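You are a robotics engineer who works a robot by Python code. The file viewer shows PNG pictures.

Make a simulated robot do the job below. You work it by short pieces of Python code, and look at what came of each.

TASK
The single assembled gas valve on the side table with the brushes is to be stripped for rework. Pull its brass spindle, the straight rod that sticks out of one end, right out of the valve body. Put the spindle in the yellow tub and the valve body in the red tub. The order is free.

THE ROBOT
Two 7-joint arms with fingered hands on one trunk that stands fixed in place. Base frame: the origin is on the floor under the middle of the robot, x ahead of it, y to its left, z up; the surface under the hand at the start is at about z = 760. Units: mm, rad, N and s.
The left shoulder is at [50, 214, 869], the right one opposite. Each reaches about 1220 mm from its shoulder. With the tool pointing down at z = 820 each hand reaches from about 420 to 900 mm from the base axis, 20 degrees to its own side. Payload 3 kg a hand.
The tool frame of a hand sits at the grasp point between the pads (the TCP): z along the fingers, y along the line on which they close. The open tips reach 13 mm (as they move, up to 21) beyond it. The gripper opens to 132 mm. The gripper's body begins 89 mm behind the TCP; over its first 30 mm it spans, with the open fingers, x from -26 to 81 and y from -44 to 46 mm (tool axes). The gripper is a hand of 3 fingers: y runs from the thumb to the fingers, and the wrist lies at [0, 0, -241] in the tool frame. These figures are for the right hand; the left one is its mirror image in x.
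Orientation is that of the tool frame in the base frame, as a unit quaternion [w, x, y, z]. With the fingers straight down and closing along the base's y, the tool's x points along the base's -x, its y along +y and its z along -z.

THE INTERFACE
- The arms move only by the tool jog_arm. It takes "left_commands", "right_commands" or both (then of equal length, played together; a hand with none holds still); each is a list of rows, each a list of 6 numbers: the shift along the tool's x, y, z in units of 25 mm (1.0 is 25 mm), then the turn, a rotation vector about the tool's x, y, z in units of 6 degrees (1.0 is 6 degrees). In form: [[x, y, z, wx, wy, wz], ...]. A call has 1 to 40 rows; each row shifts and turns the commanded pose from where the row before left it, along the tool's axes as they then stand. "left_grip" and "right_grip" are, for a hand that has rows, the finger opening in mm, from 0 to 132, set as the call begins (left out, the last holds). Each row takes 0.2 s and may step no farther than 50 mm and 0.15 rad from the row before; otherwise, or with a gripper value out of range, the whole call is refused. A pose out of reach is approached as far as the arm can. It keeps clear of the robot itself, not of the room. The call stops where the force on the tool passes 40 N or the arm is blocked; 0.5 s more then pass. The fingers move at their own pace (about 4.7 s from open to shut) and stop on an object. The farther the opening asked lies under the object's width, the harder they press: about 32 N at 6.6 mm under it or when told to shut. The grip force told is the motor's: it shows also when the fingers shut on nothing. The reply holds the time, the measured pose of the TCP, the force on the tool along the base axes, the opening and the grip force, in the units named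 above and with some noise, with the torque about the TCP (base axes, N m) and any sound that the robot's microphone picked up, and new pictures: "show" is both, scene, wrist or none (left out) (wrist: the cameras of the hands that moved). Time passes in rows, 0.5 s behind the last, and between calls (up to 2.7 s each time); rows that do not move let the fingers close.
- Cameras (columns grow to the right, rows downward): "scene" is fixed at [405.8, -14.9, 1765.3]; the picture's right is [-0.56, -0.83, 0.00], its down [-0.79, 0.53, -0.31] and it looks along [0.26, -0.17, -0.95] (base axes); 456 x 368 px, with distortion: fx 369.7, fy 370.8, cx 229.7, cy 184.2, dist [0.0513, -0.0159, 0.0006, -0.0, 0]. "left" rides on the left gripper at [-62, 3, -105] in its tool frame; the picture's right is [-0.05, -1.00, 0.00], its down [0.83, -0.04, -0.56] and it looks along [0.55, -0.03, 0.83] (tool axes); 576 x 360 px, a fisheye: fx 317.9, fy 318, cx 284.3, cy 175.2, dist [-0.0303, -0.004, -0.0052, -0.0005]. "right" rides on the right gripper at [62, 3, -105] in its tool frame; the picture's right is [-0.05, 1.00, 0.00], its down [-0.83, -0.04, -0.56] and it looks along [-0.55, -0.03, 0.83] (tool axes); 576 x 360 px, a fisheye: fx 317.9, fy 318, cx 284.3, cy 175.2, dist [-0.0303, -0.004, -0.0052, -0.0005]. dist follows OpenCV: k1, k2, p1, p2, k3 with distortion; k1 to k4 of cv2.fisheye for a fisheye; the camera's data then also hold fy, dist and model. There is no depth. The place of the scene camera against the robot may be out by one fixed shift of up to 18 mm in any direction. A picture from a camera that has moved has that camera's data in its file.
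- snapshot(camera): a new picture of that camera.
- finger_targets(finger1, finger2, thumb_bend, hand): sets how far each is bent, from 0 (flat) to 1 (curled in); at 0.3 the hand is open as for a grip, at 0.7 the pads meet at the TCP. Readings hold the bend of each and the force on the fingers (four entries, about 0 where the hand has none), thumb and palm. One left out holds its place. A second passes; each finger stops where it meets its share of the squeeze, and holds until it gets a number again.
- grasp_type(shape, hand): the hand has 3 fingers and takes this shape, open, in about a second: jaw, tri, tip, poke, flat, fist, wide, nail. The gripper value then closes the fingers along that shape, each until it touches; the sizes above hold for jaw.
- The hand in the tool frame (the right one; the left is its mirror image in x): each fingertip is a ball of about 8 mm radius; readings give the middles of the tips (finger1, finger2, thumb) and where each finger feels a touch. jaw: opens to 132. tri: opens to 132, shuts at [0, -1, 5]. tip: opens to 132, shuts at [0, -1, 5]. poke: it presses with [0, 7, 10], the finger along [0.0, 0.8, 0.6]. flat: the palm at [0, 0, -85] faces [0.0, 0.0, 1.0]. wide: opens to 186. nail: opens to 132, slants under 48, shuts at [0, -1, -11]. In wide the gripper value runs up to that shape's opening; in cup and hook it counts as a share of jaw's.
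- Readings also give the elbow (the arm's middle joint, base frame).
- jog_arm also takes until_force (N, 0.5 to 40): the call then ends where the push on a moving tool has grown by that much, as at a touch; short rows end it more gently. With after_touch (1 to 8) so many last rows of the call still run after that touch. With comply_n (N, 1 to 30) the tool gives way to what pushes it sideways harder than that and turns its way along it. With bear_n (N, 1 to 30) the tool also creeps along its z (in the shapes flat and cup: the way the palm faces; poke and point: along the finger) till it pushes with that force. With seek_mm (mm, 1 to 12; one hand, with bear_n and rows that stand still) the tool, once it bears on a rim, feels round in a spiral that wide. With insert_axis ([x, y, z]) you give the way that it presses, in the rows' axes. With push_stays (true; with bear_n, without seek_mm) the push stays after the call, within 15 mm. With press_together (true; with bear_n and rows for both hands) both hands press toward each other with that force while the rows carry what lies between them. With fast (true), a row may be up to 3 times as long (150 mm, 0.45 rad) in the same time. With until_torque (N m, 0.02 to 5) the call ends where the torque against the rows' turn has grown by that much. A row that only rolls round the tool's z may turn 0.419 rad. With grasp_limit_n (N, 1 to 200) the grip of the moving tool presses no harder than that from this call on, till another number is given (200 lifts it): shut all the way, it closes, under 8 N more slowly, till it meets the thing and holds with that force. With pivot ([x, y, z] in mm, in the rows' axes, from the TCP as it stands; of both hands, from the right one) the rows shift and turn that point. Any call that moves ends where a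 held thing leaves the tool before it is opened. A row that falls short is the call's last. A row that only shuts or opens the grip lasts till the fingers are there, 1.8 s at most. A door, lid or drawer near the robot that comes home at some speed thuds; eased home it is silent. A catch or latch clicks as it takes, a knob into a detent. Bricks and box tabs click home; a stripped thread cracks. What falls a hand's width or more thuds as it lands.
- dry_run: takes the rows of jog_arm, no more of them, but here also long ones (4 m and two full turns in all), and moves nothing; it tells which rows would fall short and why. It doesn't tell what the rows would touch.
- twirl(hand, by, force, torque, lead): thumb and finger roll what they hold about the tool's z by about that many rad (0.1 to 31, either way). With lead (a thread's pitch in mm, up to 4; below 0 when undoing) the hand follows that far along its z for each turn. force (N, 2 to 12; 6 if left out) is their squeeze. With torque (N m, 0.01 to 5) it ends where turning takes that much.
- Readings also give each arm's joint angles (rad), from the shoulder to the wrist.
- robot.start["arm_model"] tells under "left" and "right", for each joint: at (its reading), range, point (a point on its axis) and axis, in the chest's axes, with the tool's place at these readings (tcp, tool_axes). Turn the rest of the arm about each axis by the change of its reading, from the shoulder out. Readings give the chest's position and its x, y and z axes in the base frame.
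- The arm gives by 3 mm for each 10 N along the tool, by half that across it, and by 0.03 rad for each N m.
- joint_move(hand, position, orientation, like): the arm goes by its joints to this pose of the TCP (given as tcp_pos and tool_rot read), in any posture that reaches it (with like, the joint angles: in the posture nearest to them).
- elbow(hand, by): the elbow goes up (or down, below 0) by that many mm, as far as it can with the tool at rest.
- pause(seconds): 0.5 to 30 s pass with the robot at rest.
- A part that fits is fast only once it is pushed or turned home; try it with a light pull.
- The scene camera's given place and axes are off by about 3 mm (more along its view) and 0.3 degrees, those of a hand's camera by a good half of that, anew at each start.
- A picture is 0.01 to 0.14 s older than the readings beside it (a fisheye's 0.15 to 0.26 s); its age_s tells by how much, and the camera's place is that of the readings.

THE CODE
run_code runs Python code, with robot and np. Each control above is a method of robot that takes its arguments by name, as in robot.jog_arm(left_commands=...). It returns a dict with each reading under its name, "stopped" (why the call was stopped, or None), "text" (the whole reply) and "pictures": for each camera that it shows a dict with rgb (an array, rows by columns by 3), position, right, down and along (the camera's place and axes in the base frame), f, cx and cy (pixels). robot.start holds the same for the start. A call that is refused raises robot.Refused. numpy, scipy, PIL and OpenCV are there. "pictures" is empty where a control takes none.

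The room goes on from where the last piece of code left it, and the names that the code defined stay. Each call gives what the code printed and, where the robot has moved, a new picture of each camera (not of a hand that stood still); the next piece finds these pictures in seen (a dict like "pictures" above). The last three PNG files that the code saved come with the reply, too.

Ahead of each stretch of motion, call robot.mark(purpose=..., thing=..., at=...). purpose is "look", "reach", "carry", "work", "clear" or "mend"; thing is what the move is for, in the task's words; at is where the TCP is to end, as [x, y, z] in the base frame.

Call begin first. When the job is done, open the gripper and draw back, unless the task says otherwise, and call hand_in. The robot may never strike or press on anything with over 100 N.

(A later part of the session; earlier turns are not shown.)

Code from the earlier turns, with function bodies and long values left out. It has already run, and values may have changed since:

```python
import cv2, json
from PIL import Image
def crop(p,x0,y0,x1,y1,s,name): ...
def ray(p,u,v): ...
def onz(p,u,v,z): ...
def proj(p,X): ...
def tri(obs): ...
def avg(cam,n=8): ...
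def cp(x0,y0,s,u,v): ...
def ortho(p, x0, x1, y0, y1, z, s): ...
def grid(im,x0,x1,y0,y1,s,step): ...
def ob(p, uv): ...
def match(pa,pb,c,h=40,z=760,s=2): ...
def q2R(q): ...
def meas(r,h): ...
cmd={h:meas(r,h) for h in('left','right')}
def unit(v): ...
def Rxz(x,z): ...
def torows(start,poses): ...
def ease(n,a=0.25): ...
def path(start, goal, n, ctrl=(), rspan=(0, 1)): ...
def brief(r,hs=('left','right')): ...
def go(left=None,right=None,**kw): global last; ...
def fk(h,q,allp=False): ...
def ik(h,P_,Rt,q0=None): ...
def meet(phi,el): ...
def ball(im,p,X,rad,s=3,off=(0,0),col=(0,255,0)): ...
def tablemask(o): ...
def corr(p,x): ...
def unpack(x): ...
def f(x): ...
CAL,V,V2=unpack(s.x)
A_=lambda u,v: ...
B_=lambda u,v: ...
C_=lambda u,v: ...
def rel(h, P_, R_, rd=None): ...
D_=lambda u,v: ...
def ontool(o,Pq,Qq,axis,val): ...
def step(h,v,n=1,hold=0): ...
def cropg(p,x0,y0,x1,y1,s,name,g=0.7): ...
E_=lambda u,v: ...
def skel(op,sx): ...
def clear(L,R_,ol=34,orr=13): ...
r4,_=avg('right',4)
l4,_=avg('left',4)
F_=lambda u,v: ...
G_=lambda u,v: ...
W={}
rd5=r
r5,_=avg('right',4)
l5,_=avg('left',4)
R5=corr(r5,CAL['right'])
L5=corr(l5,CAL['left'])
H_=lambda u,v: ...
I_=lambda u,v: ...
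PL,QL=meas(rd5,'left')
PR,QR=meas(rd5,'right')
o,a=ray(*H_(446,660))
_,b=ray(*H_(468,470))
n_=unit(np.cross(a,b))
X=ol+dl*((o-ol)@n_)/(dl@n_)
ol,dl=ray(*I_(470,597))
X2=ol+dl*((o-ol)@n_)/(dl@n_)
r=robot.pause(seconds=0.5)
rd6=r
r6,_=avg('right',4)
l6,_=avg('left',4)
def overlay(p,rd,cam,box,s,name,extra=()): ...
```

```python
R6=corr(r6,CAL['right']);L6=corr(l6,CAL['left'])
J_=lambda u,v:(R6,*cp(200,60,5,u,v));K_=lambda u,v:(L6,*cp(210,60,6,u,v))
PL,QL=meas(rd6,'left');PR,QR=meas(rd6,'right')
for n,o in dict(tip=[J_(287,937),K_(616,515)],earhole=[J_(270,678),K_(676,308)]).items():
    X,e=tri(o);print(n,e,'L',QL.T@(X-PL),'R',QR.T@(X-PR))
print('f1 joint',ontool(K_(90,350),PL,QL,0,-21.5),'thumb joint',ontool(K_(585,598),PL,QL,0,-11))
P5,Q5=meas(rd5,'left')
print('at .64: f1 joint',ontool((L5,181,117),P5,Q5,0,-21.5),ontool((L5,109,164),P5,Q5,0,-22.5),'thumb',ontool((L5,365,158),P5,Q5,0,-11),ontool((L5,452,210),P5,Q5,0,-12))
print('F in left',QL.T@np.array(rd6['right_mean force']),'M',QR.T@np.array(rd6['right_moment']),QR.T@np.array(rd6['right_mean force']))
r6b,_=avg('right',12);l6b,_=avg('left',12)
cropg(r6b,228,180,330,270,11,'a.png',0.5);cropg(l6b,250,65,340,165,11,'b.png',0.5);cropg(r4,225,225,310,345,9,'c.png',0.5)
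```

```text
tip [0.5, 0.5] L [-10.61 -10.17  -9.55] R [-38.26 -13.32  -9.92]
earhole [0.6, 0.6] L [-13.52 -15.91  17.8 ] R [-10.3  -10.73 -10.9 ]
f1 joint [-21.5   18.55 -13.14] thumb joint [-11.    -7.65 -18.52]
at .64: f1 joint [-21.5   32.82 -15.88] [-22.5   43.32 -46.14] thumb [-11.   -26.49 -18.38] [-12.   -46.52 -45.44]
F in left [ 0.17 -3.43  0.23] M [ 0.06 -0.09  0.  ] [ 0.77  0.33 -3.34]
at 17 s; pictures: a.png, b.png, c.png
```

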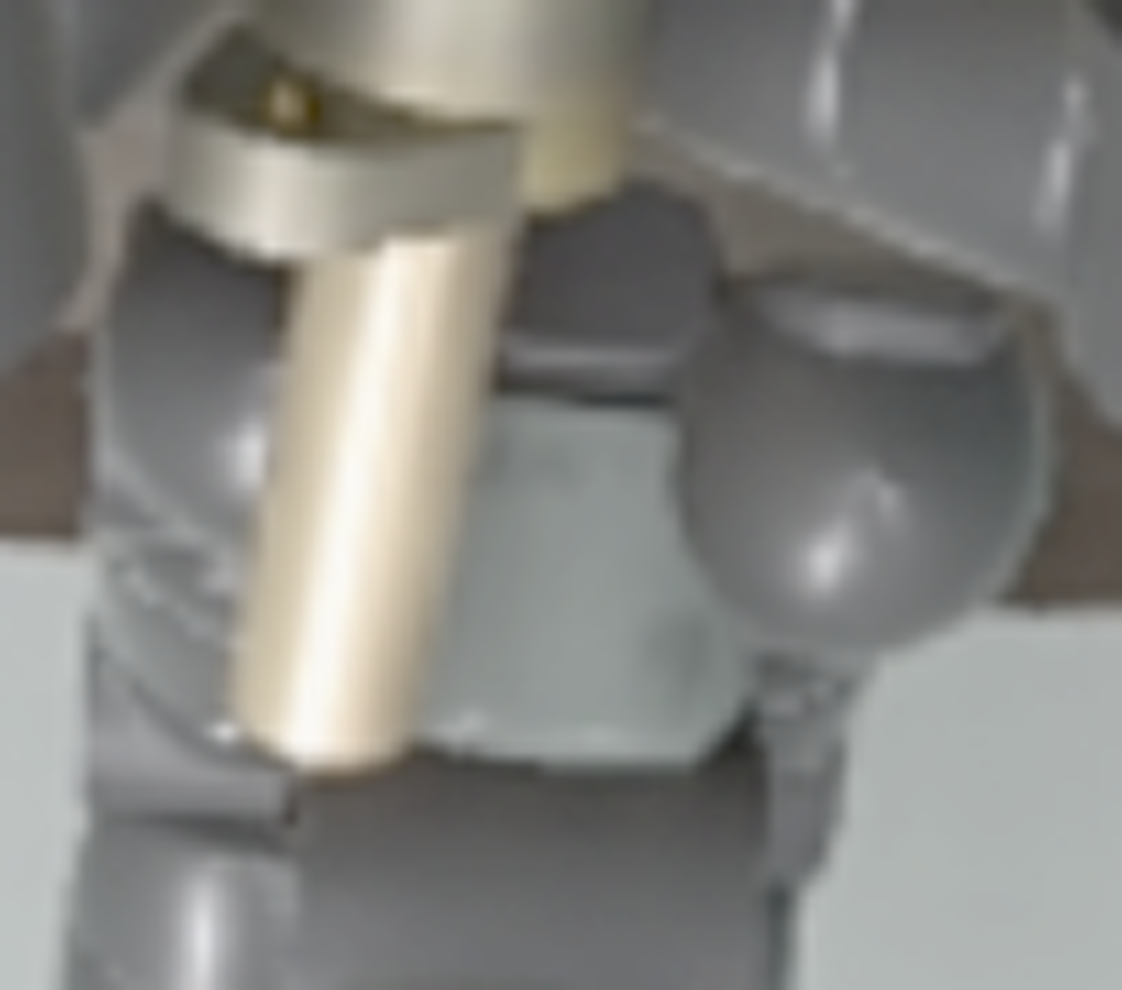

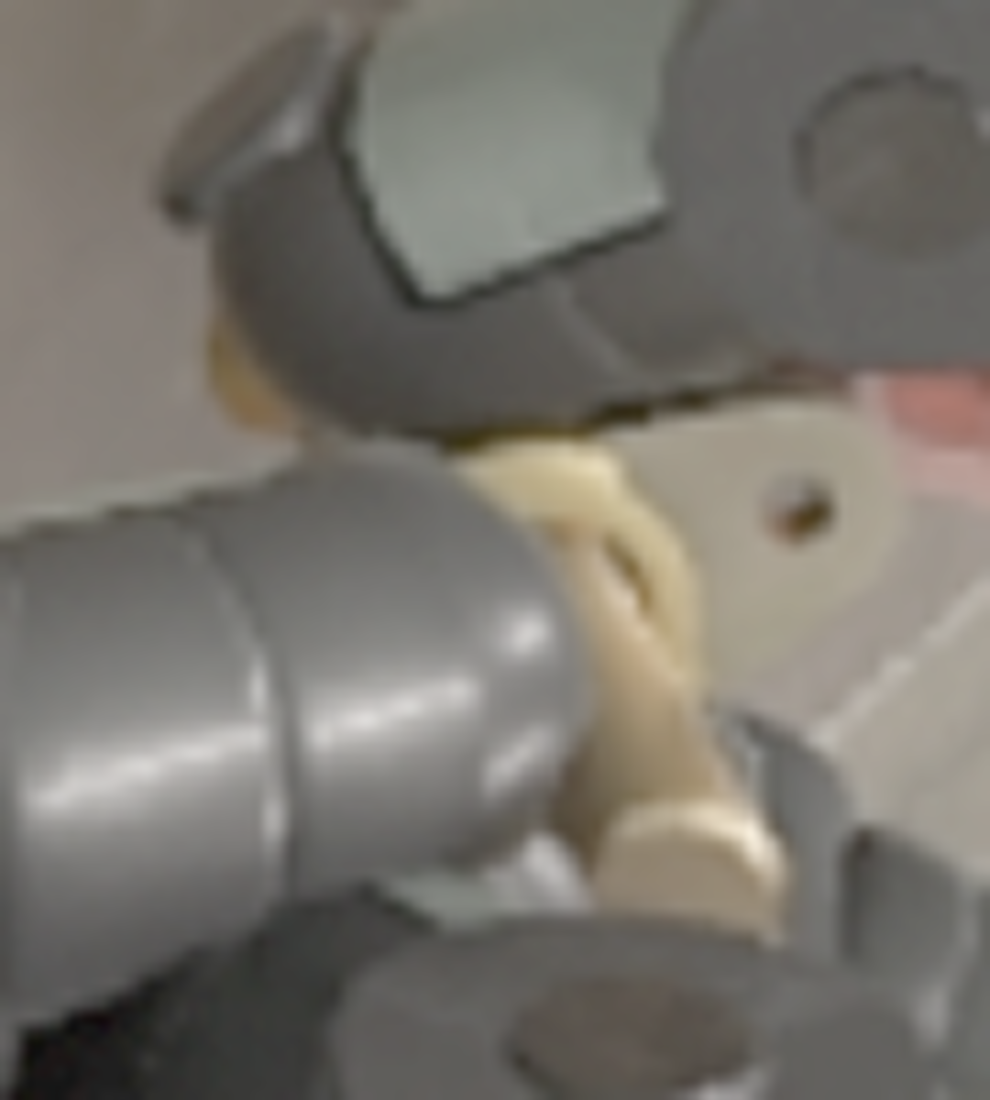

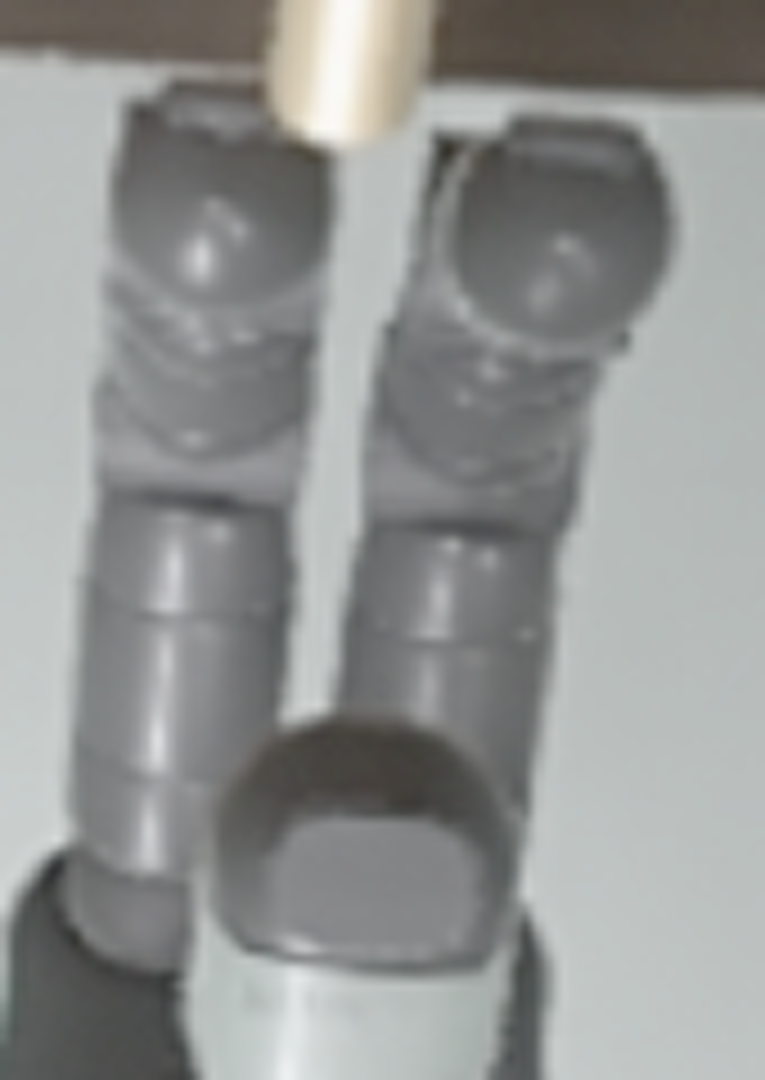

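```python
robot.mark(purpose='mend',thing='brass spindle',at=[float(a) for a in PL+QL@np.array([5,2,0])])
r=go(left=step('left',[6,2,-1],1,5),left_grip=14);brief(r);rd7=r
r7,_=avg('right',6);l7,_=avg('left',6)
cropg(r7,200,140,350,290,7,'a.png');cropg(l7,210,60,370,210,7,'b.png')
```

```text
t 18.5 stopped None []
  left tcp_pos [571.7, -55.6, 852.7]
  left tool_rot [-0.093, 0.179, 0.867, -0.456]
  left contact_force [-0.1, 0.0, 0.1]
  left moment [0.0, 0.03, 0.0]
  left opening 13.6
  left finger_force 0.1
  left bend [0.66, 0.66, 0.66]
  left finger forces [0.0, 0.0, 0.0, 0.0, 0.0, 0.0]
  left fingertips [[-12.1, 15.0, 4.3], [12.5, 15.0, 4.8], [0.0, -16.4, 4.3]]
  left joint angles [-0.33, 0.3, 0.3, 0.339, 0.48, 0.447, 0.85]
  right tcp_pos [567.8, -86.2, 840.7]
  right tool_rot [0.187, -0.614, 0.76, 0.1]
  right contact_force [-0.4, 0.3, -0.2]
  right moment [-0.03, -0.01, -0.03]
  right opening 11.5
  right finger_force 32.3
  right bend [0.68, 0.7, 0.65]
  right finger forces [18.1, 12.0, 0.0, 0.0, 32.2, 0.0]
  right fingertips [[11.9, 11.4, 5.0], [-12.0, 7.6, 4.2], [0.2, -14.6, 2.8]]
  right joint angles [-0.213, 0.143, 0.41, 0.51, -0.651, 0.173, -2.597]
  + left_mean force [0.4, 0.44, -0.14]
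  + right_mean force [-0.53, -0.23, -0.13]
  + right_touch [[12.3, 7.0, 3.2], [-13.4, 3.0, 4.9], [-0.1, -9.4, 3.7]]
  + left joints allow a turn about the tool's z of [4.014, -2.269]
at 19 s; pictures: scene, left, a.png, b.png
```

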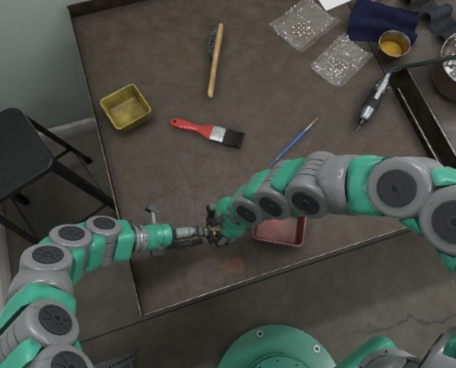

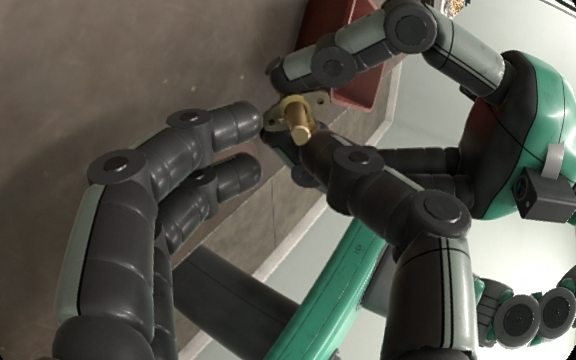

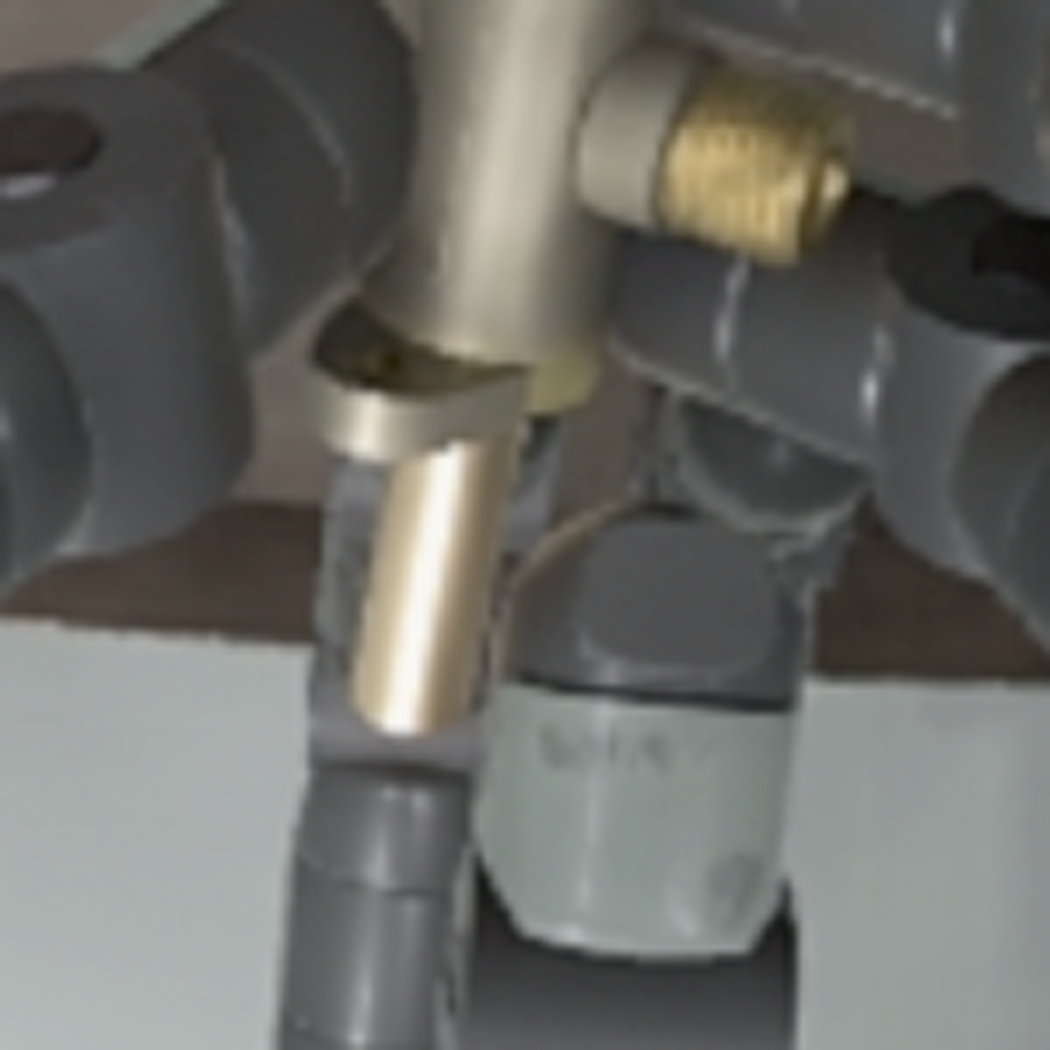

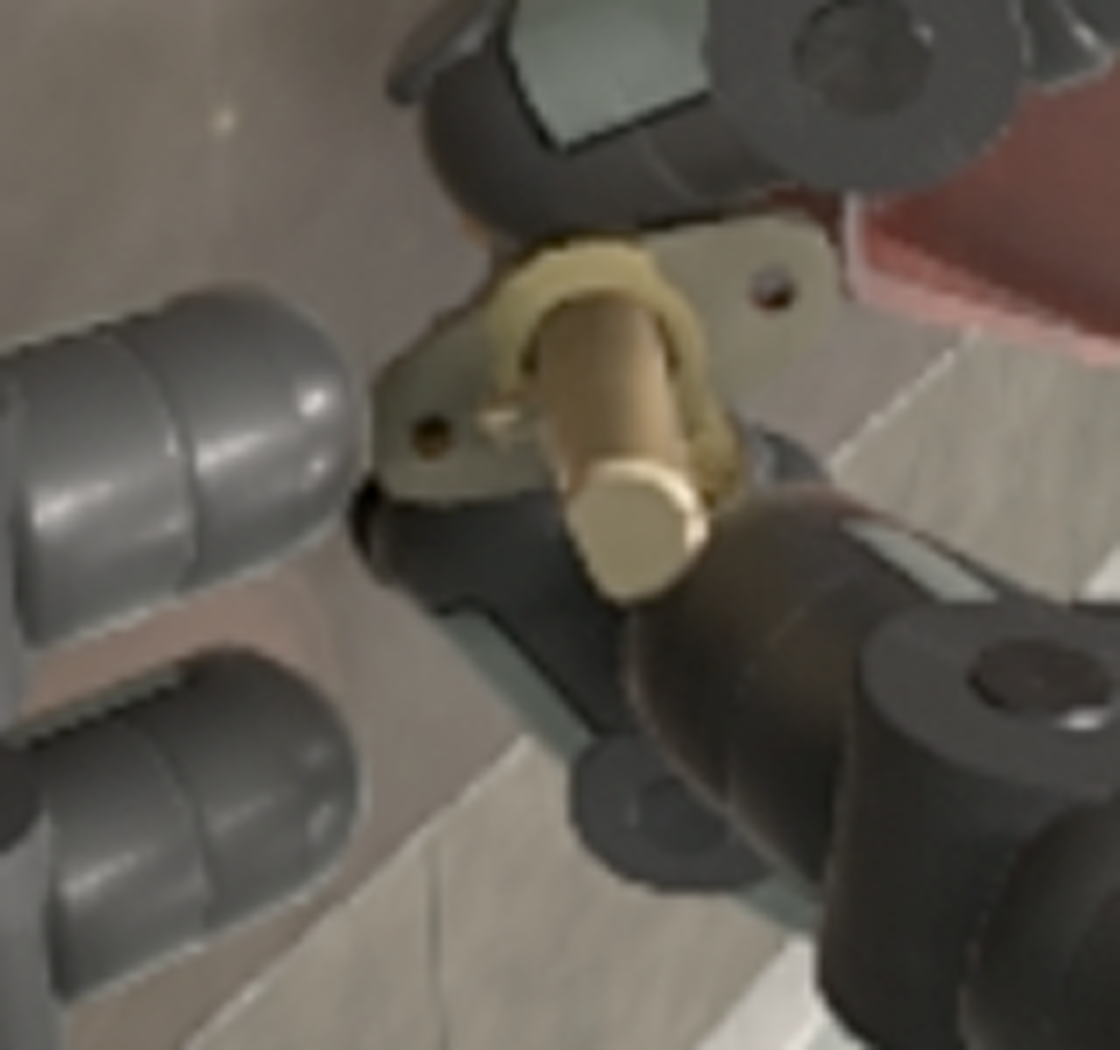

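```python
R7=corr(r7,CAL['right']);L7=corr(l7,CAL['left'])
H_=lambda u,v:(R7,*cp(200,140,7,u,v));I_=lambda u,v:(L7,*cp(210,60,7,u,v))
PL,QL=meas(rd7,'left');PR,QR=meas(rd7,'right')
for n,o in dict(tip=[H_(410,710),I_(631,530)],f2=[H_(772,425),I_(228,772)],th=[H_(654,652),I_(786,640)],hole=[H_(378,392),I_(772,288)]).items():
    X,e=tri(o);W[n]=X;print(n,e,'L',QL.T@(X-PL),'R',QR.T@(X-PR))
o,a=ray(*H_(413,690));_,b=ray(*H_(452,460));n_=unit(np.cross(a,b))
def onplane(ob_,o,n_):
    ol,dl=ray(*ob_);return ol+dl*((o-ol)@n_)/(dl@n_)
X=onplane(I_(601,361),o,n_);X2=onplane(I_(631,530),o,n_)
print(QL.T@(X-PL),QL.T@(X2-PL),QL.T@unit(X-X2),QR.T@unit(X-X2))
print('left cam only: f1',ontool(I_(228,422),PL,QL,0,-11.8),'f2',ontool(I_(228,772),PL,QL,0,11.8),'th',ontool(I_(786,640),PL,QL,0,0))
print('right cam only: f2',ontool(H_(772,425),PL,QL,1,15),'th',ontool(H_(654,652),PL,QL,1,-16.4),'tip',ontool(H_(410,710),PL,QL,1,-6.5))
```

```text
tip [1.0, 1.0] L [-12.81  -6.6  -10.76] R [-39.81 -12.16  -7.04]
f2 [0.9, 0.9] L [ 9.87 14.36  1.04] R [-36.33  11.52  15.76]
th [1.1, 1.1] L [ -0.07 -16.68   2.07] R [-28.14   3.13 -14.67]
hole [1.5, 1.5] L [-16.29 -15.86  16.13] R [-11.58 -10.17 -11.48]
[-13.05  -6.02   7.24] [-13.9   -6.64 -15.13] [0.04 0.03 1.  ] [0.95 0.22 0.2 ]
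left cam only: f1 [-11.8   13.58  -0.32] f2 [11.8  14.22  2.46] th [  0.   -16.95   0.2 ]
right cam only: f2 [ 9.19 15.    1.33] th [ -0.93 -16.4    2.75] tip [-13.69  -6.5  -10.11]
at 19 s; pictures: none, as the robot has not moved
```

```python
p,R=cmd['left'];v=np.array([-20.0,-7.0,0])
robot.mark(purpose='mend',thing='brass spindle',at=[float(a) for a in PL+QL@v])
r=go(left=path(cmd['left'],(p+R@v,R),5,ctrl=[p+R@np.array([0,-7.5,0])]));brief(r);rd8=r
print(QL.T@(meas(r,'left')[0]-PL))
r8,_=avg('right',6);l8,_=avg('left',6)
cropg(r8,200,140,350,290,7,'a.png');cropg(l8,210,80,370,230,7,'b.png')
```

```text
t 19.8 stopped None []
  left tcp_pos [585.8, -65.7, 857.7]
  left tool_rot [-0.093, 0.179, 0.867, -0.456]
  left contact_force [0.1, 0.1, -0.8]
  left moment [-0.01, -0.02, -0.02]
  left opening 13.0
  left finger_force 0.1
  left bend [0.66, 0.66, 0.66]
  left finger forces [0.0, 0.0, 0.0, 0.0, 0.0, 0.0]
  left fingertips [[-12.1, 15.0, 4.3], [12.5, 15.0, 4.8], [0.0, -16.4, 4.3]]
  left joint angles [-0.354, 0.311, 0.293, 0.318, 0.508, 0.463, 0.878]
  right tcp_pos [567.8, -86.2, 840.7]
  right tool_rot [0.187, -0.614, 0.76, 0.1]
  right contact_force [-0.1, 0.5, -1.0]
  right moment [0.01, 0.04, 0.0]
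  right opening 11.5
  right finger_force 31.3
  right bend [0.68, 0.7, 0.65]
  right finger forces [18.1, 12.0, 0.0, 0.0, 32.3, 0.0]
  right fingertips [[11.9, 11.4, 5.0], [-12.0, 7.6, 4.2], [0.2, -14.6, 2.8]]
  right joint angles [-0.213, 0.143, 0.41, 0.51, -0.651, 0.173, -2.597]
  + right_touch [[11.8, 7.0, 2.6], [-14.1, 2.8, 5.1], [1.1, -9.9, 2.8]]
  + left joints allow a turn about the tool's z of [4.014, -2.094]
[-16.95  -6.19   0.24]
at 20 s; pictures: scene, left, a.png, b.png
```

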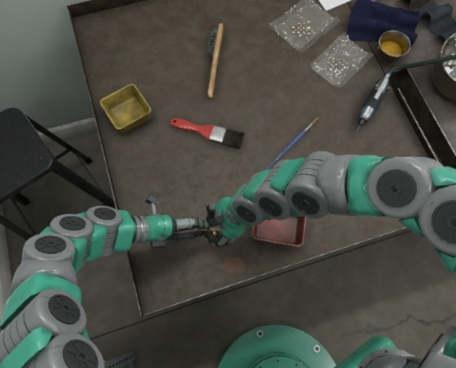

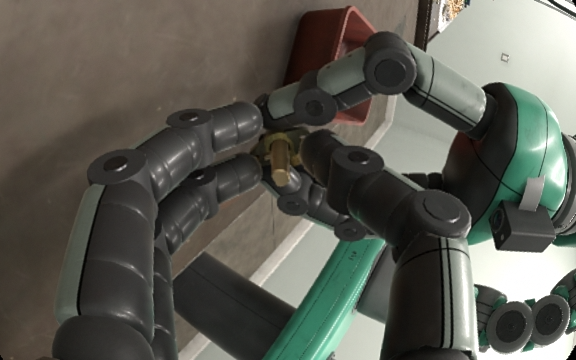

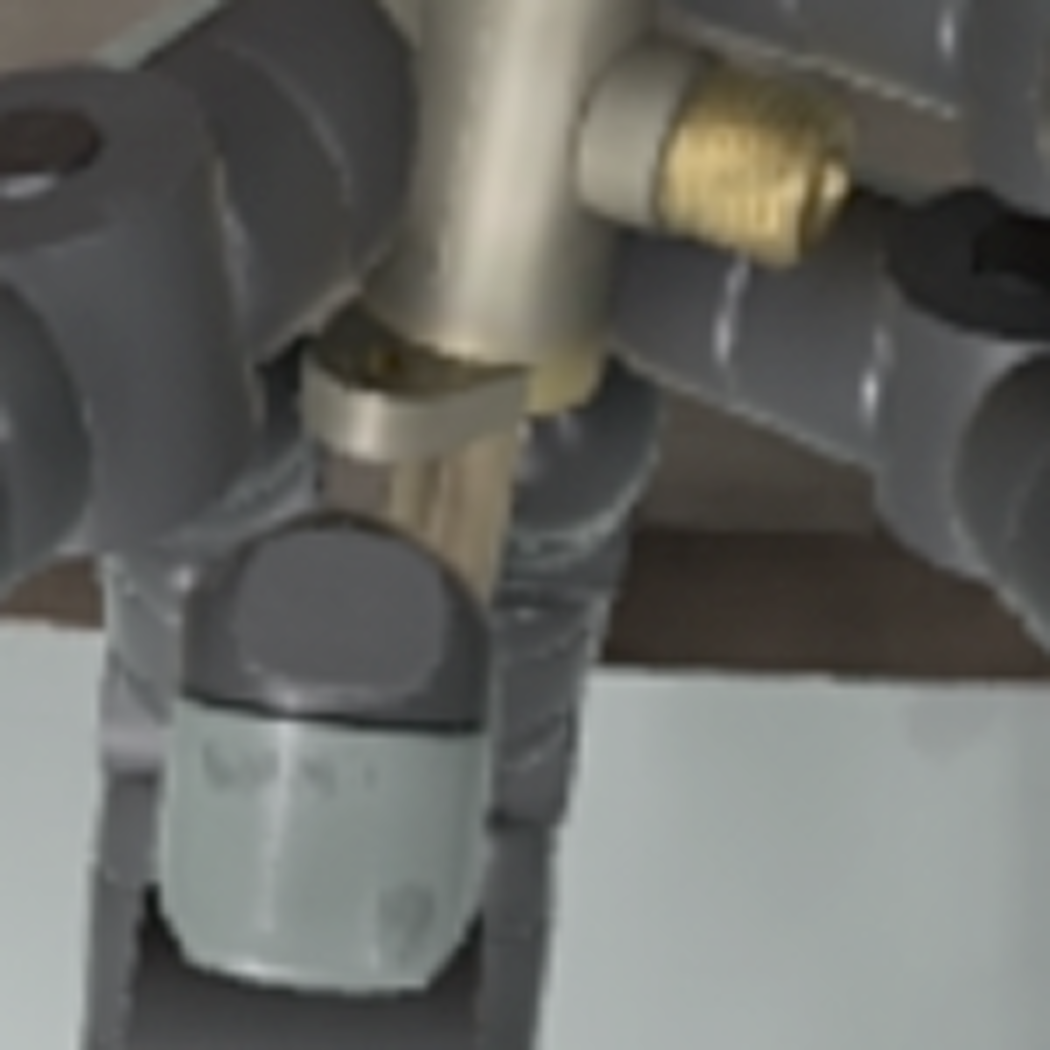

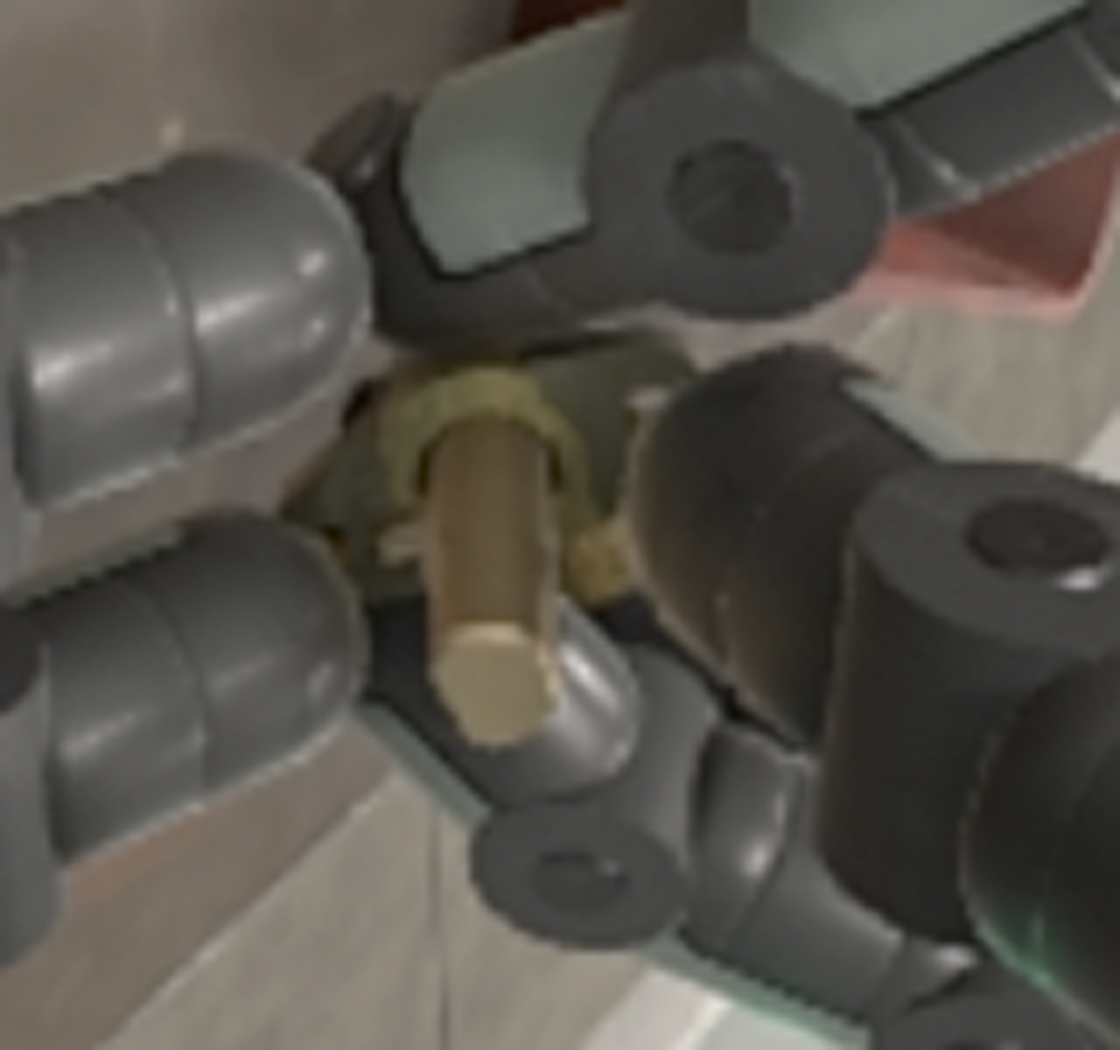

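```python
R8=corr(r8,CAL['right']);L8=corr(l8,CAL['left'])
H_=lambda u,v:(R8,*cp(200,140,7,u,v));I_=lambda u,v:(L8,*cp(210,80,7,u,v))
PL,QL=meas(rd8,'left');PR,QR=meas(rd8,'right')
X,e=tri([H_(410,710),I_(490,686)]);print(e,QL.T@(X-PL))
print('right cam only: f2',ontool(H_(548,422),PL,QL,1,15),'th',ontool(H_(338,665),PL,QL,1,-16.4),'spindle',ontool(H_(436,555),PL,QL,1,0.5),ontool(H_(410,710),PL,QL,1,0.3))
print(ontool(I_(490,686),PL,QL,0,5),ontool(I_(490,485),PL,QL,0,5))
```

```text
[1.0, 1.0] [  2.52   0.66 -10.22]
right cam only: f2 [10.32 15.    2.77] th [ -1.26 -16.4    3.73] spindle [3.69 0.5  0.7 ] [  3.27   0.3  -10.77]
[ 5.    0.97 -5.  ] [ 5.    1.28 17.2 ]
at 20 s; pictures: none, as the robot has not moved
```

```python
r=go(left=step('left',[-1.1,0.3,0],1,1),left_grip=6);brief(r,['left']);print(QL.T@(meas(r,'left')[0]-PL))
r=robot.finger_targets(finger2=0.705,thumb_bend=0.705,hand='left');last=r;brief(r);rd9=r
r9,_=avg('right',6);l9,_=avg('left',6)
cropg(r9,200,140,350,290,7,'a.png');cropg(l9,210,80,370,230,7,'b.png')
```

```text
t 20.7 stopped None []
  left tcp_pos [589.0, -65.8, 858.1]
  left tool_rot [-0.093, 0.179, 0.867, -0.456]
  left contact_force [0.9, 0.1, 0.5]
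  left moment [0.02, -0.04, 0.01]
  left opening 7.6
  left finger_force 9.5
  left bend [0.72, 0.69, 0.69]
  left finger forces [0.1, 2.6, 0.1, 0.0, 2.6, 0.1]
  left fingertips [[-11.7, 6.4, 2.1], [12.3, 10.3, 4.3], [-0.4, -7.0, 2.3]]
  left joint angles [-0.354, 0.312, 0.293, 0.316, 0.51, 0.463, 0.88]
  + left_touch [None, [8.7, 4.3, 5.2], [4.9, -2.1, 0.1]]
  + right_touch [[11.8, 7.1, 2.2], [-14.3, 3.2, 5.0], [1.1, -9.7, 2.8]]
  + left joints allow a turn about the tool's z of [4.014, -2.094]
[-2.98  0.34 -1.19]
t 22.0 stopped None []
  left tcp_pos [588.9, -66.1, 858.0]
  left tool_rot [-0.093, 0.179, 0.867, -0.456]
  left contact_force [-0.4, -0.4, -0.4]
  left moment [0.0, 0.01, -0.02]
  left opening 1.0
  left finger_force 1.3
  left bend [0.72, 0.68, 0.69]
  left finger forces [0.1, 0.8, 0.0, 0.0, 1.7, 0.0]
  left fingertips [[-12.3, 5.1, 3.0], [12.3, 11.8, 3.6], [0.4, -6.7, 0.6]]
  left joint angles [-0.354, 0.312, 0.293, 0.316, 0.51, 0.463, 0.88]
  right tcp_pos [567.7, -85.9, 840.6]
  right tool_rot [0.187, -0.614, 0.76, 0.1]
  right contact_force [0.2, -0.4, -0.3]
  right moment [-0.03, -0.01, 0.02]
  right opening 11.5
  right finger_force 32.4
  right bend [0.68, 0.7, 0.65]
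  right finger forces [18.2, 11.9, 0.1, 0.1, 32.5, 0.1]
  right fingertips [[11.9, 10.8, 4.4], [-11.8, 8.3, 5.2], [0.2, -14.6, 2.8]]
  right joint angles [-0.213, 0.143, 0.41, 0.51, -0.651, 0.173, -2.597]
  + left_mean force [0.28, 1.4, 0.06]
  + left_touch [None, [9.1, 4.9, 5.2], [3.8, -1.5, 1.0]]
  + right_mean force [-0.34, -1.09, -0.33]
  + right_touch [[11.8, 7.2, 2.6], [-13.9, 3.6, 5.1], [0.6, -9.7, 3.1]]
at 22 s; pictures: scene, left, a.png, b.png
```

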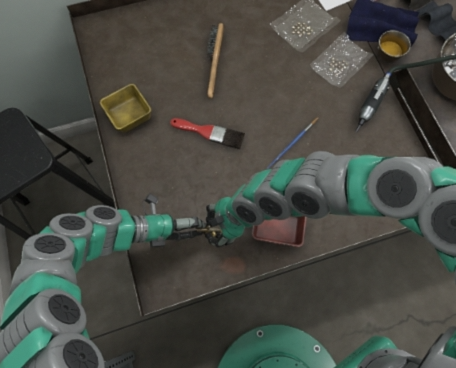

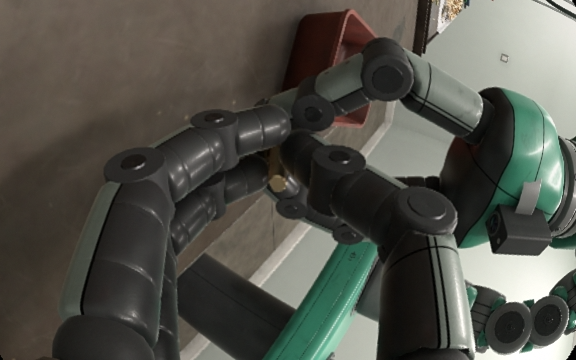

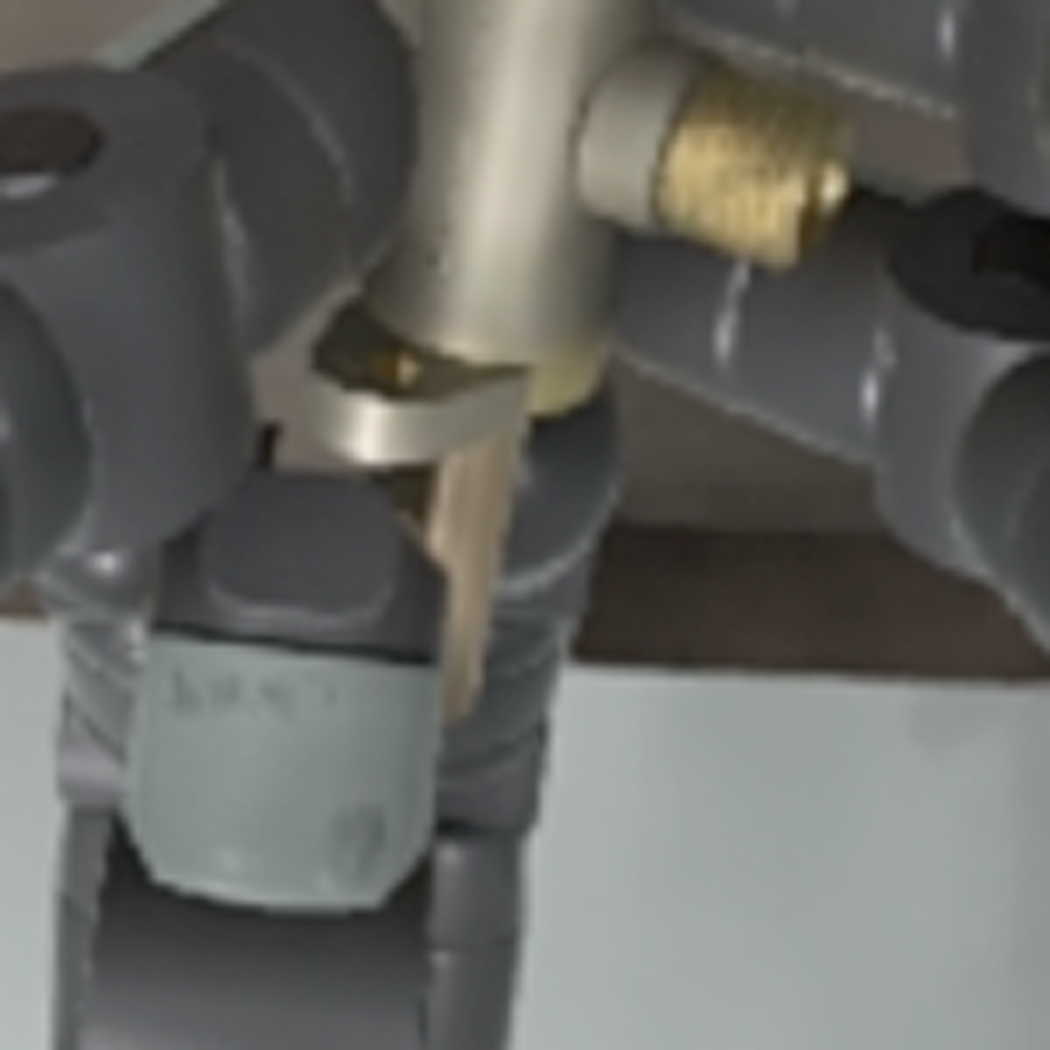

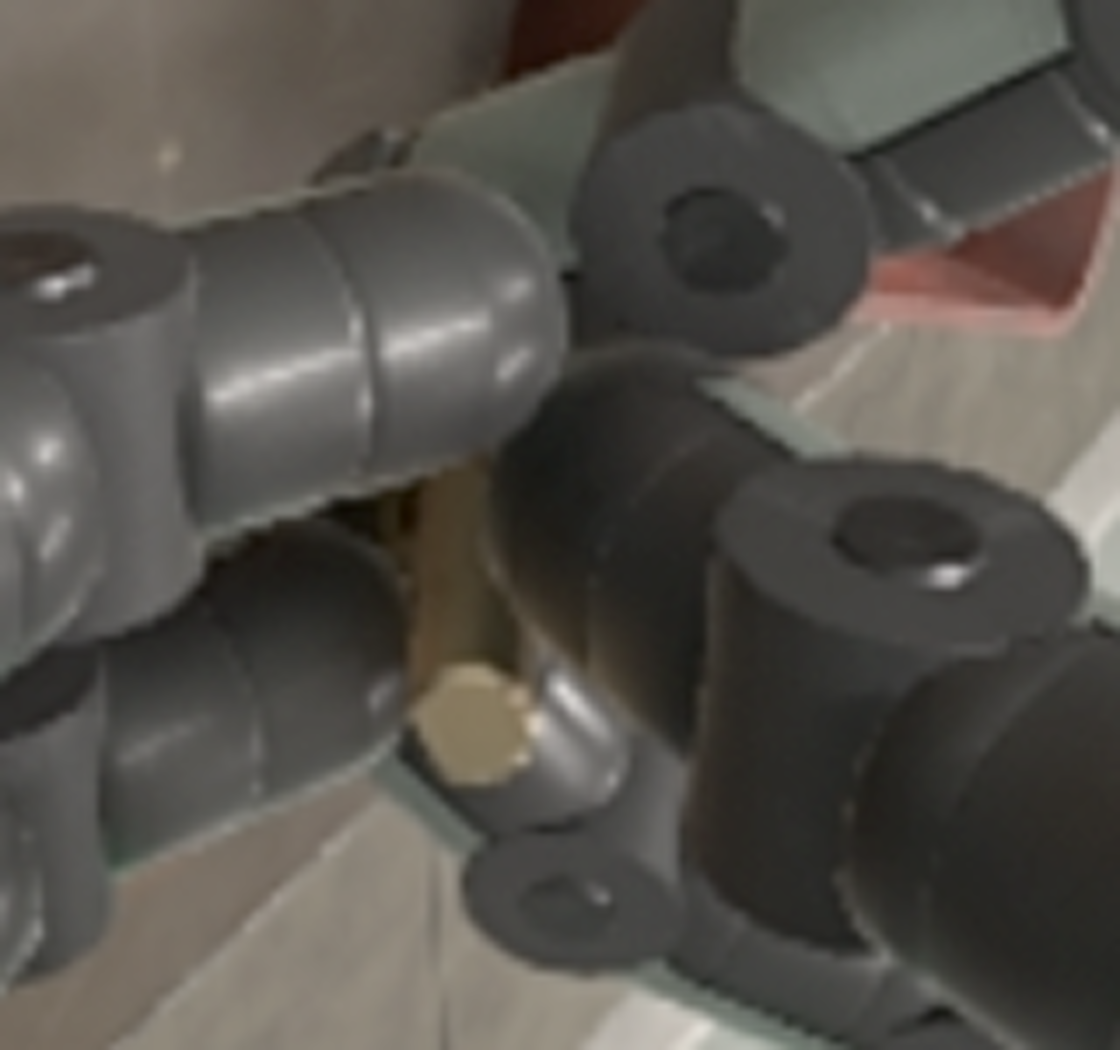

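```python
def fr(r):
    PL,QL=meas(r,'left');PR,QR=meas(r,'right')
    print('t',r['t'],r['stopped'],'bend',r['left_bend'],'F',r['left_finger forces'],'motor',r['left_finger_force'],'open',r['left_opening'])
    print('  tips',r['left_fingertips'],'touch',r.get('left_touch'))
    print('  on left',QL.T@np.array(r.get('left_mean force',r['left_contact_force'])),'on right',QL.T@np.array(r.get('right_mean force',r['right_contact_force'])),'R in L',QL.T@(PR-PL),'RF',r['right_finger forces'])
    for l in r['text'].split('\n'):
        if not l.startswith(('left_','right_','chest','t:')) and 'joints allow' not in l: print('  !',l)
r=robot.finger_targets(finger2=0.745,thumb_bend=0.725,hand='left');last=r;fr(r)
r9,_=avg('right',4);l9,_=avg('left',4)
cropg(r9,200,140,350,290,5,'a.png');cropg(l9,210,80,370,230,5,'b.png')
```

```text
t 23.3 None bend [0.71, 0.74, 0.74] F [0.0, 0.0, 0.0, 0.0, 0.0, 0.0] motor 0.0 open 0.1
  tips [[-12.1, 6.2, 3.0], [10.9, -1.0, 2.1], [0.4, -0.7, -1.5]] touch None
  on left [-1.36  1.61 -1.63] on right [ 1.19 -1.64  1.28] R in L [12.71 -2.15 33.42] RF [18.0, 11.6, 0.0, 0.0, 30.9, 0.0]
at 23 s; pictures: scene, a.png, b.png
```

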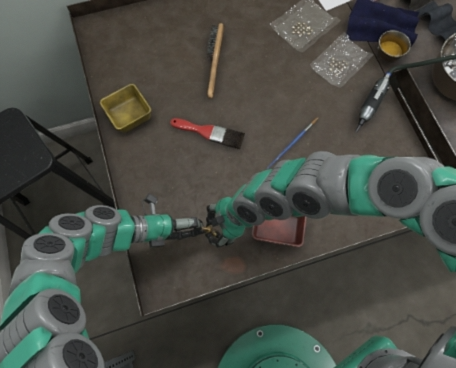

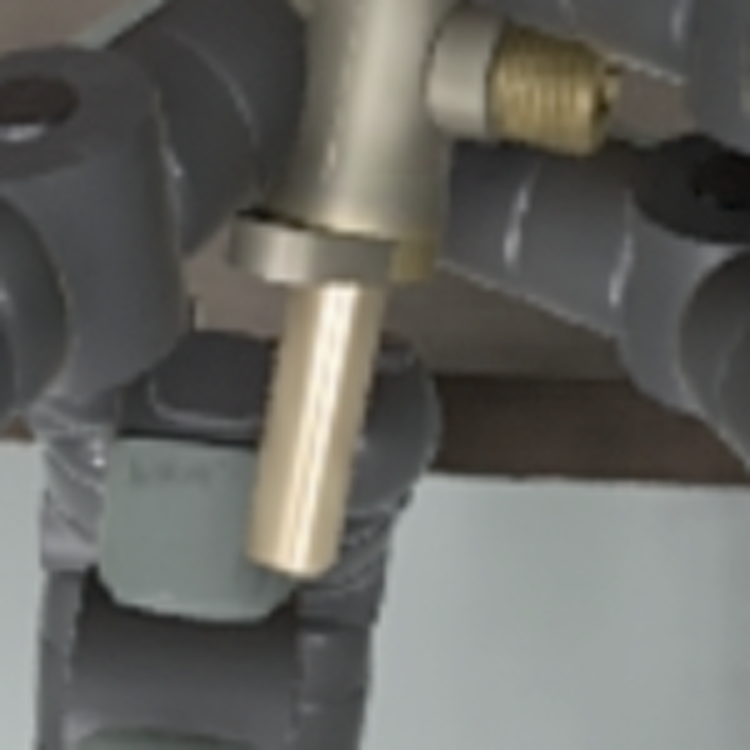

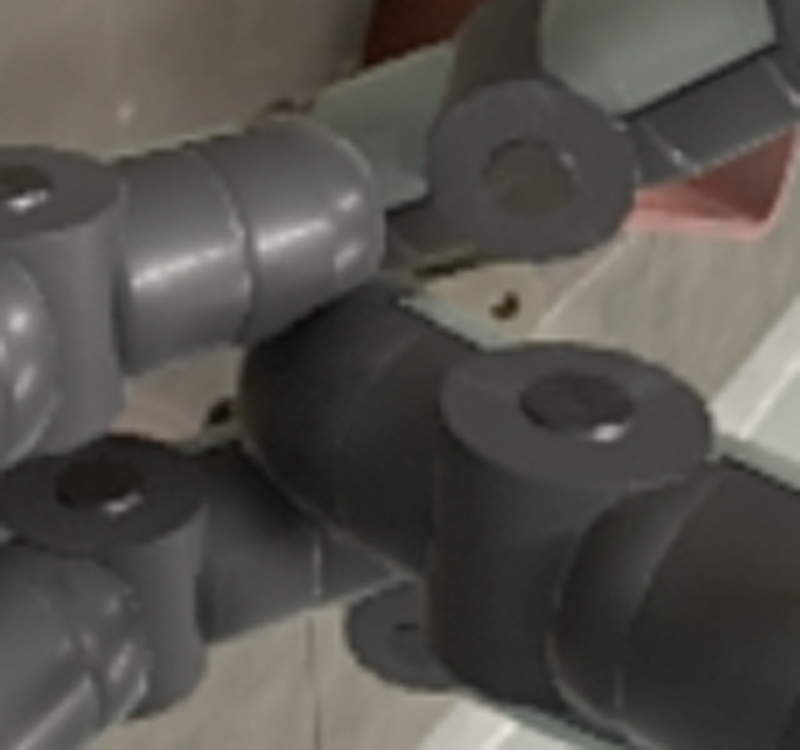

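```python
rd9=last
R9=corr(r9,CAL['right']);L9=corr(l9,CAL['left'])
PL,QL=meas(rd9,'left');PR,QR=meas(rd9,'right')
print(rd9['right_fingertips'],rd9['right_touch'])
ims=[cv2.resize(np.clip((p['rgb'][55:275,215:345]/255.)**0.65*255,0,255).astype(np.uint8),None,fx=4,fy=4,interpolation=cv2.INTER_CUBIC) for p in (r4,r7,r9)]
Image.fromarray(np.hstack(ims)).save('a.png')
cropg(l4,230,0,576,200,4,'b.png');cropg(l8,20,0,576,360,2,'c.png')
# tip lies on its ray at the known distance from the right grip
o,a=ray(R9,*cp(200,140,5,292,565));o=QR.T@(o-PR);a=QR.T@a
for z in(-10,-13,-16,-19):
    X=o+a*(z-o[2])/a[2];print(X,np.linalg.norm(X-[0,-4,2]),QL.T@(PR+QR@X-PL))
print([np.linalg.norm(np.array(X)-[0,-4,2]) for X in([-39.9,-12.6,-4.35],[-41,-13.8,-2.6],[-38.3,-13.3,-9.9],[-39.8,-12.2,-7])])
```

```text
[[12.6, 11.0, 5.3], [-11.7, 7.3, 4.5], [-0.3, -13.7, 3.7]] [[9.9, 7.5, 5.1], [-14.1, 3.1, 1.7], [1.2, -9.3, 4.4]]
[-45.49 -14.14 -10.  ] 48.12597322529209 [  7.66  -3.8  -14.97]
[-42.2  -13.62 -13.  ] 45.806083069797424 [  7.52  -7.33 -12.21]
[-38.91 -13.09 -16.  ] 43.82341409239883 [  7.38 -10.86  -9.44]
[-35.62 -12.57 -19.  ] 42.2254950051691 [  7.24 -14.39  -6.68]
[np.float64(41.30729354484508), np.float64(42.405188361803084), np.float64(41.17025625375678), np.float64(41.620667942742095)]
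at 23 s; pictures: a.png, b.png, c.png
```

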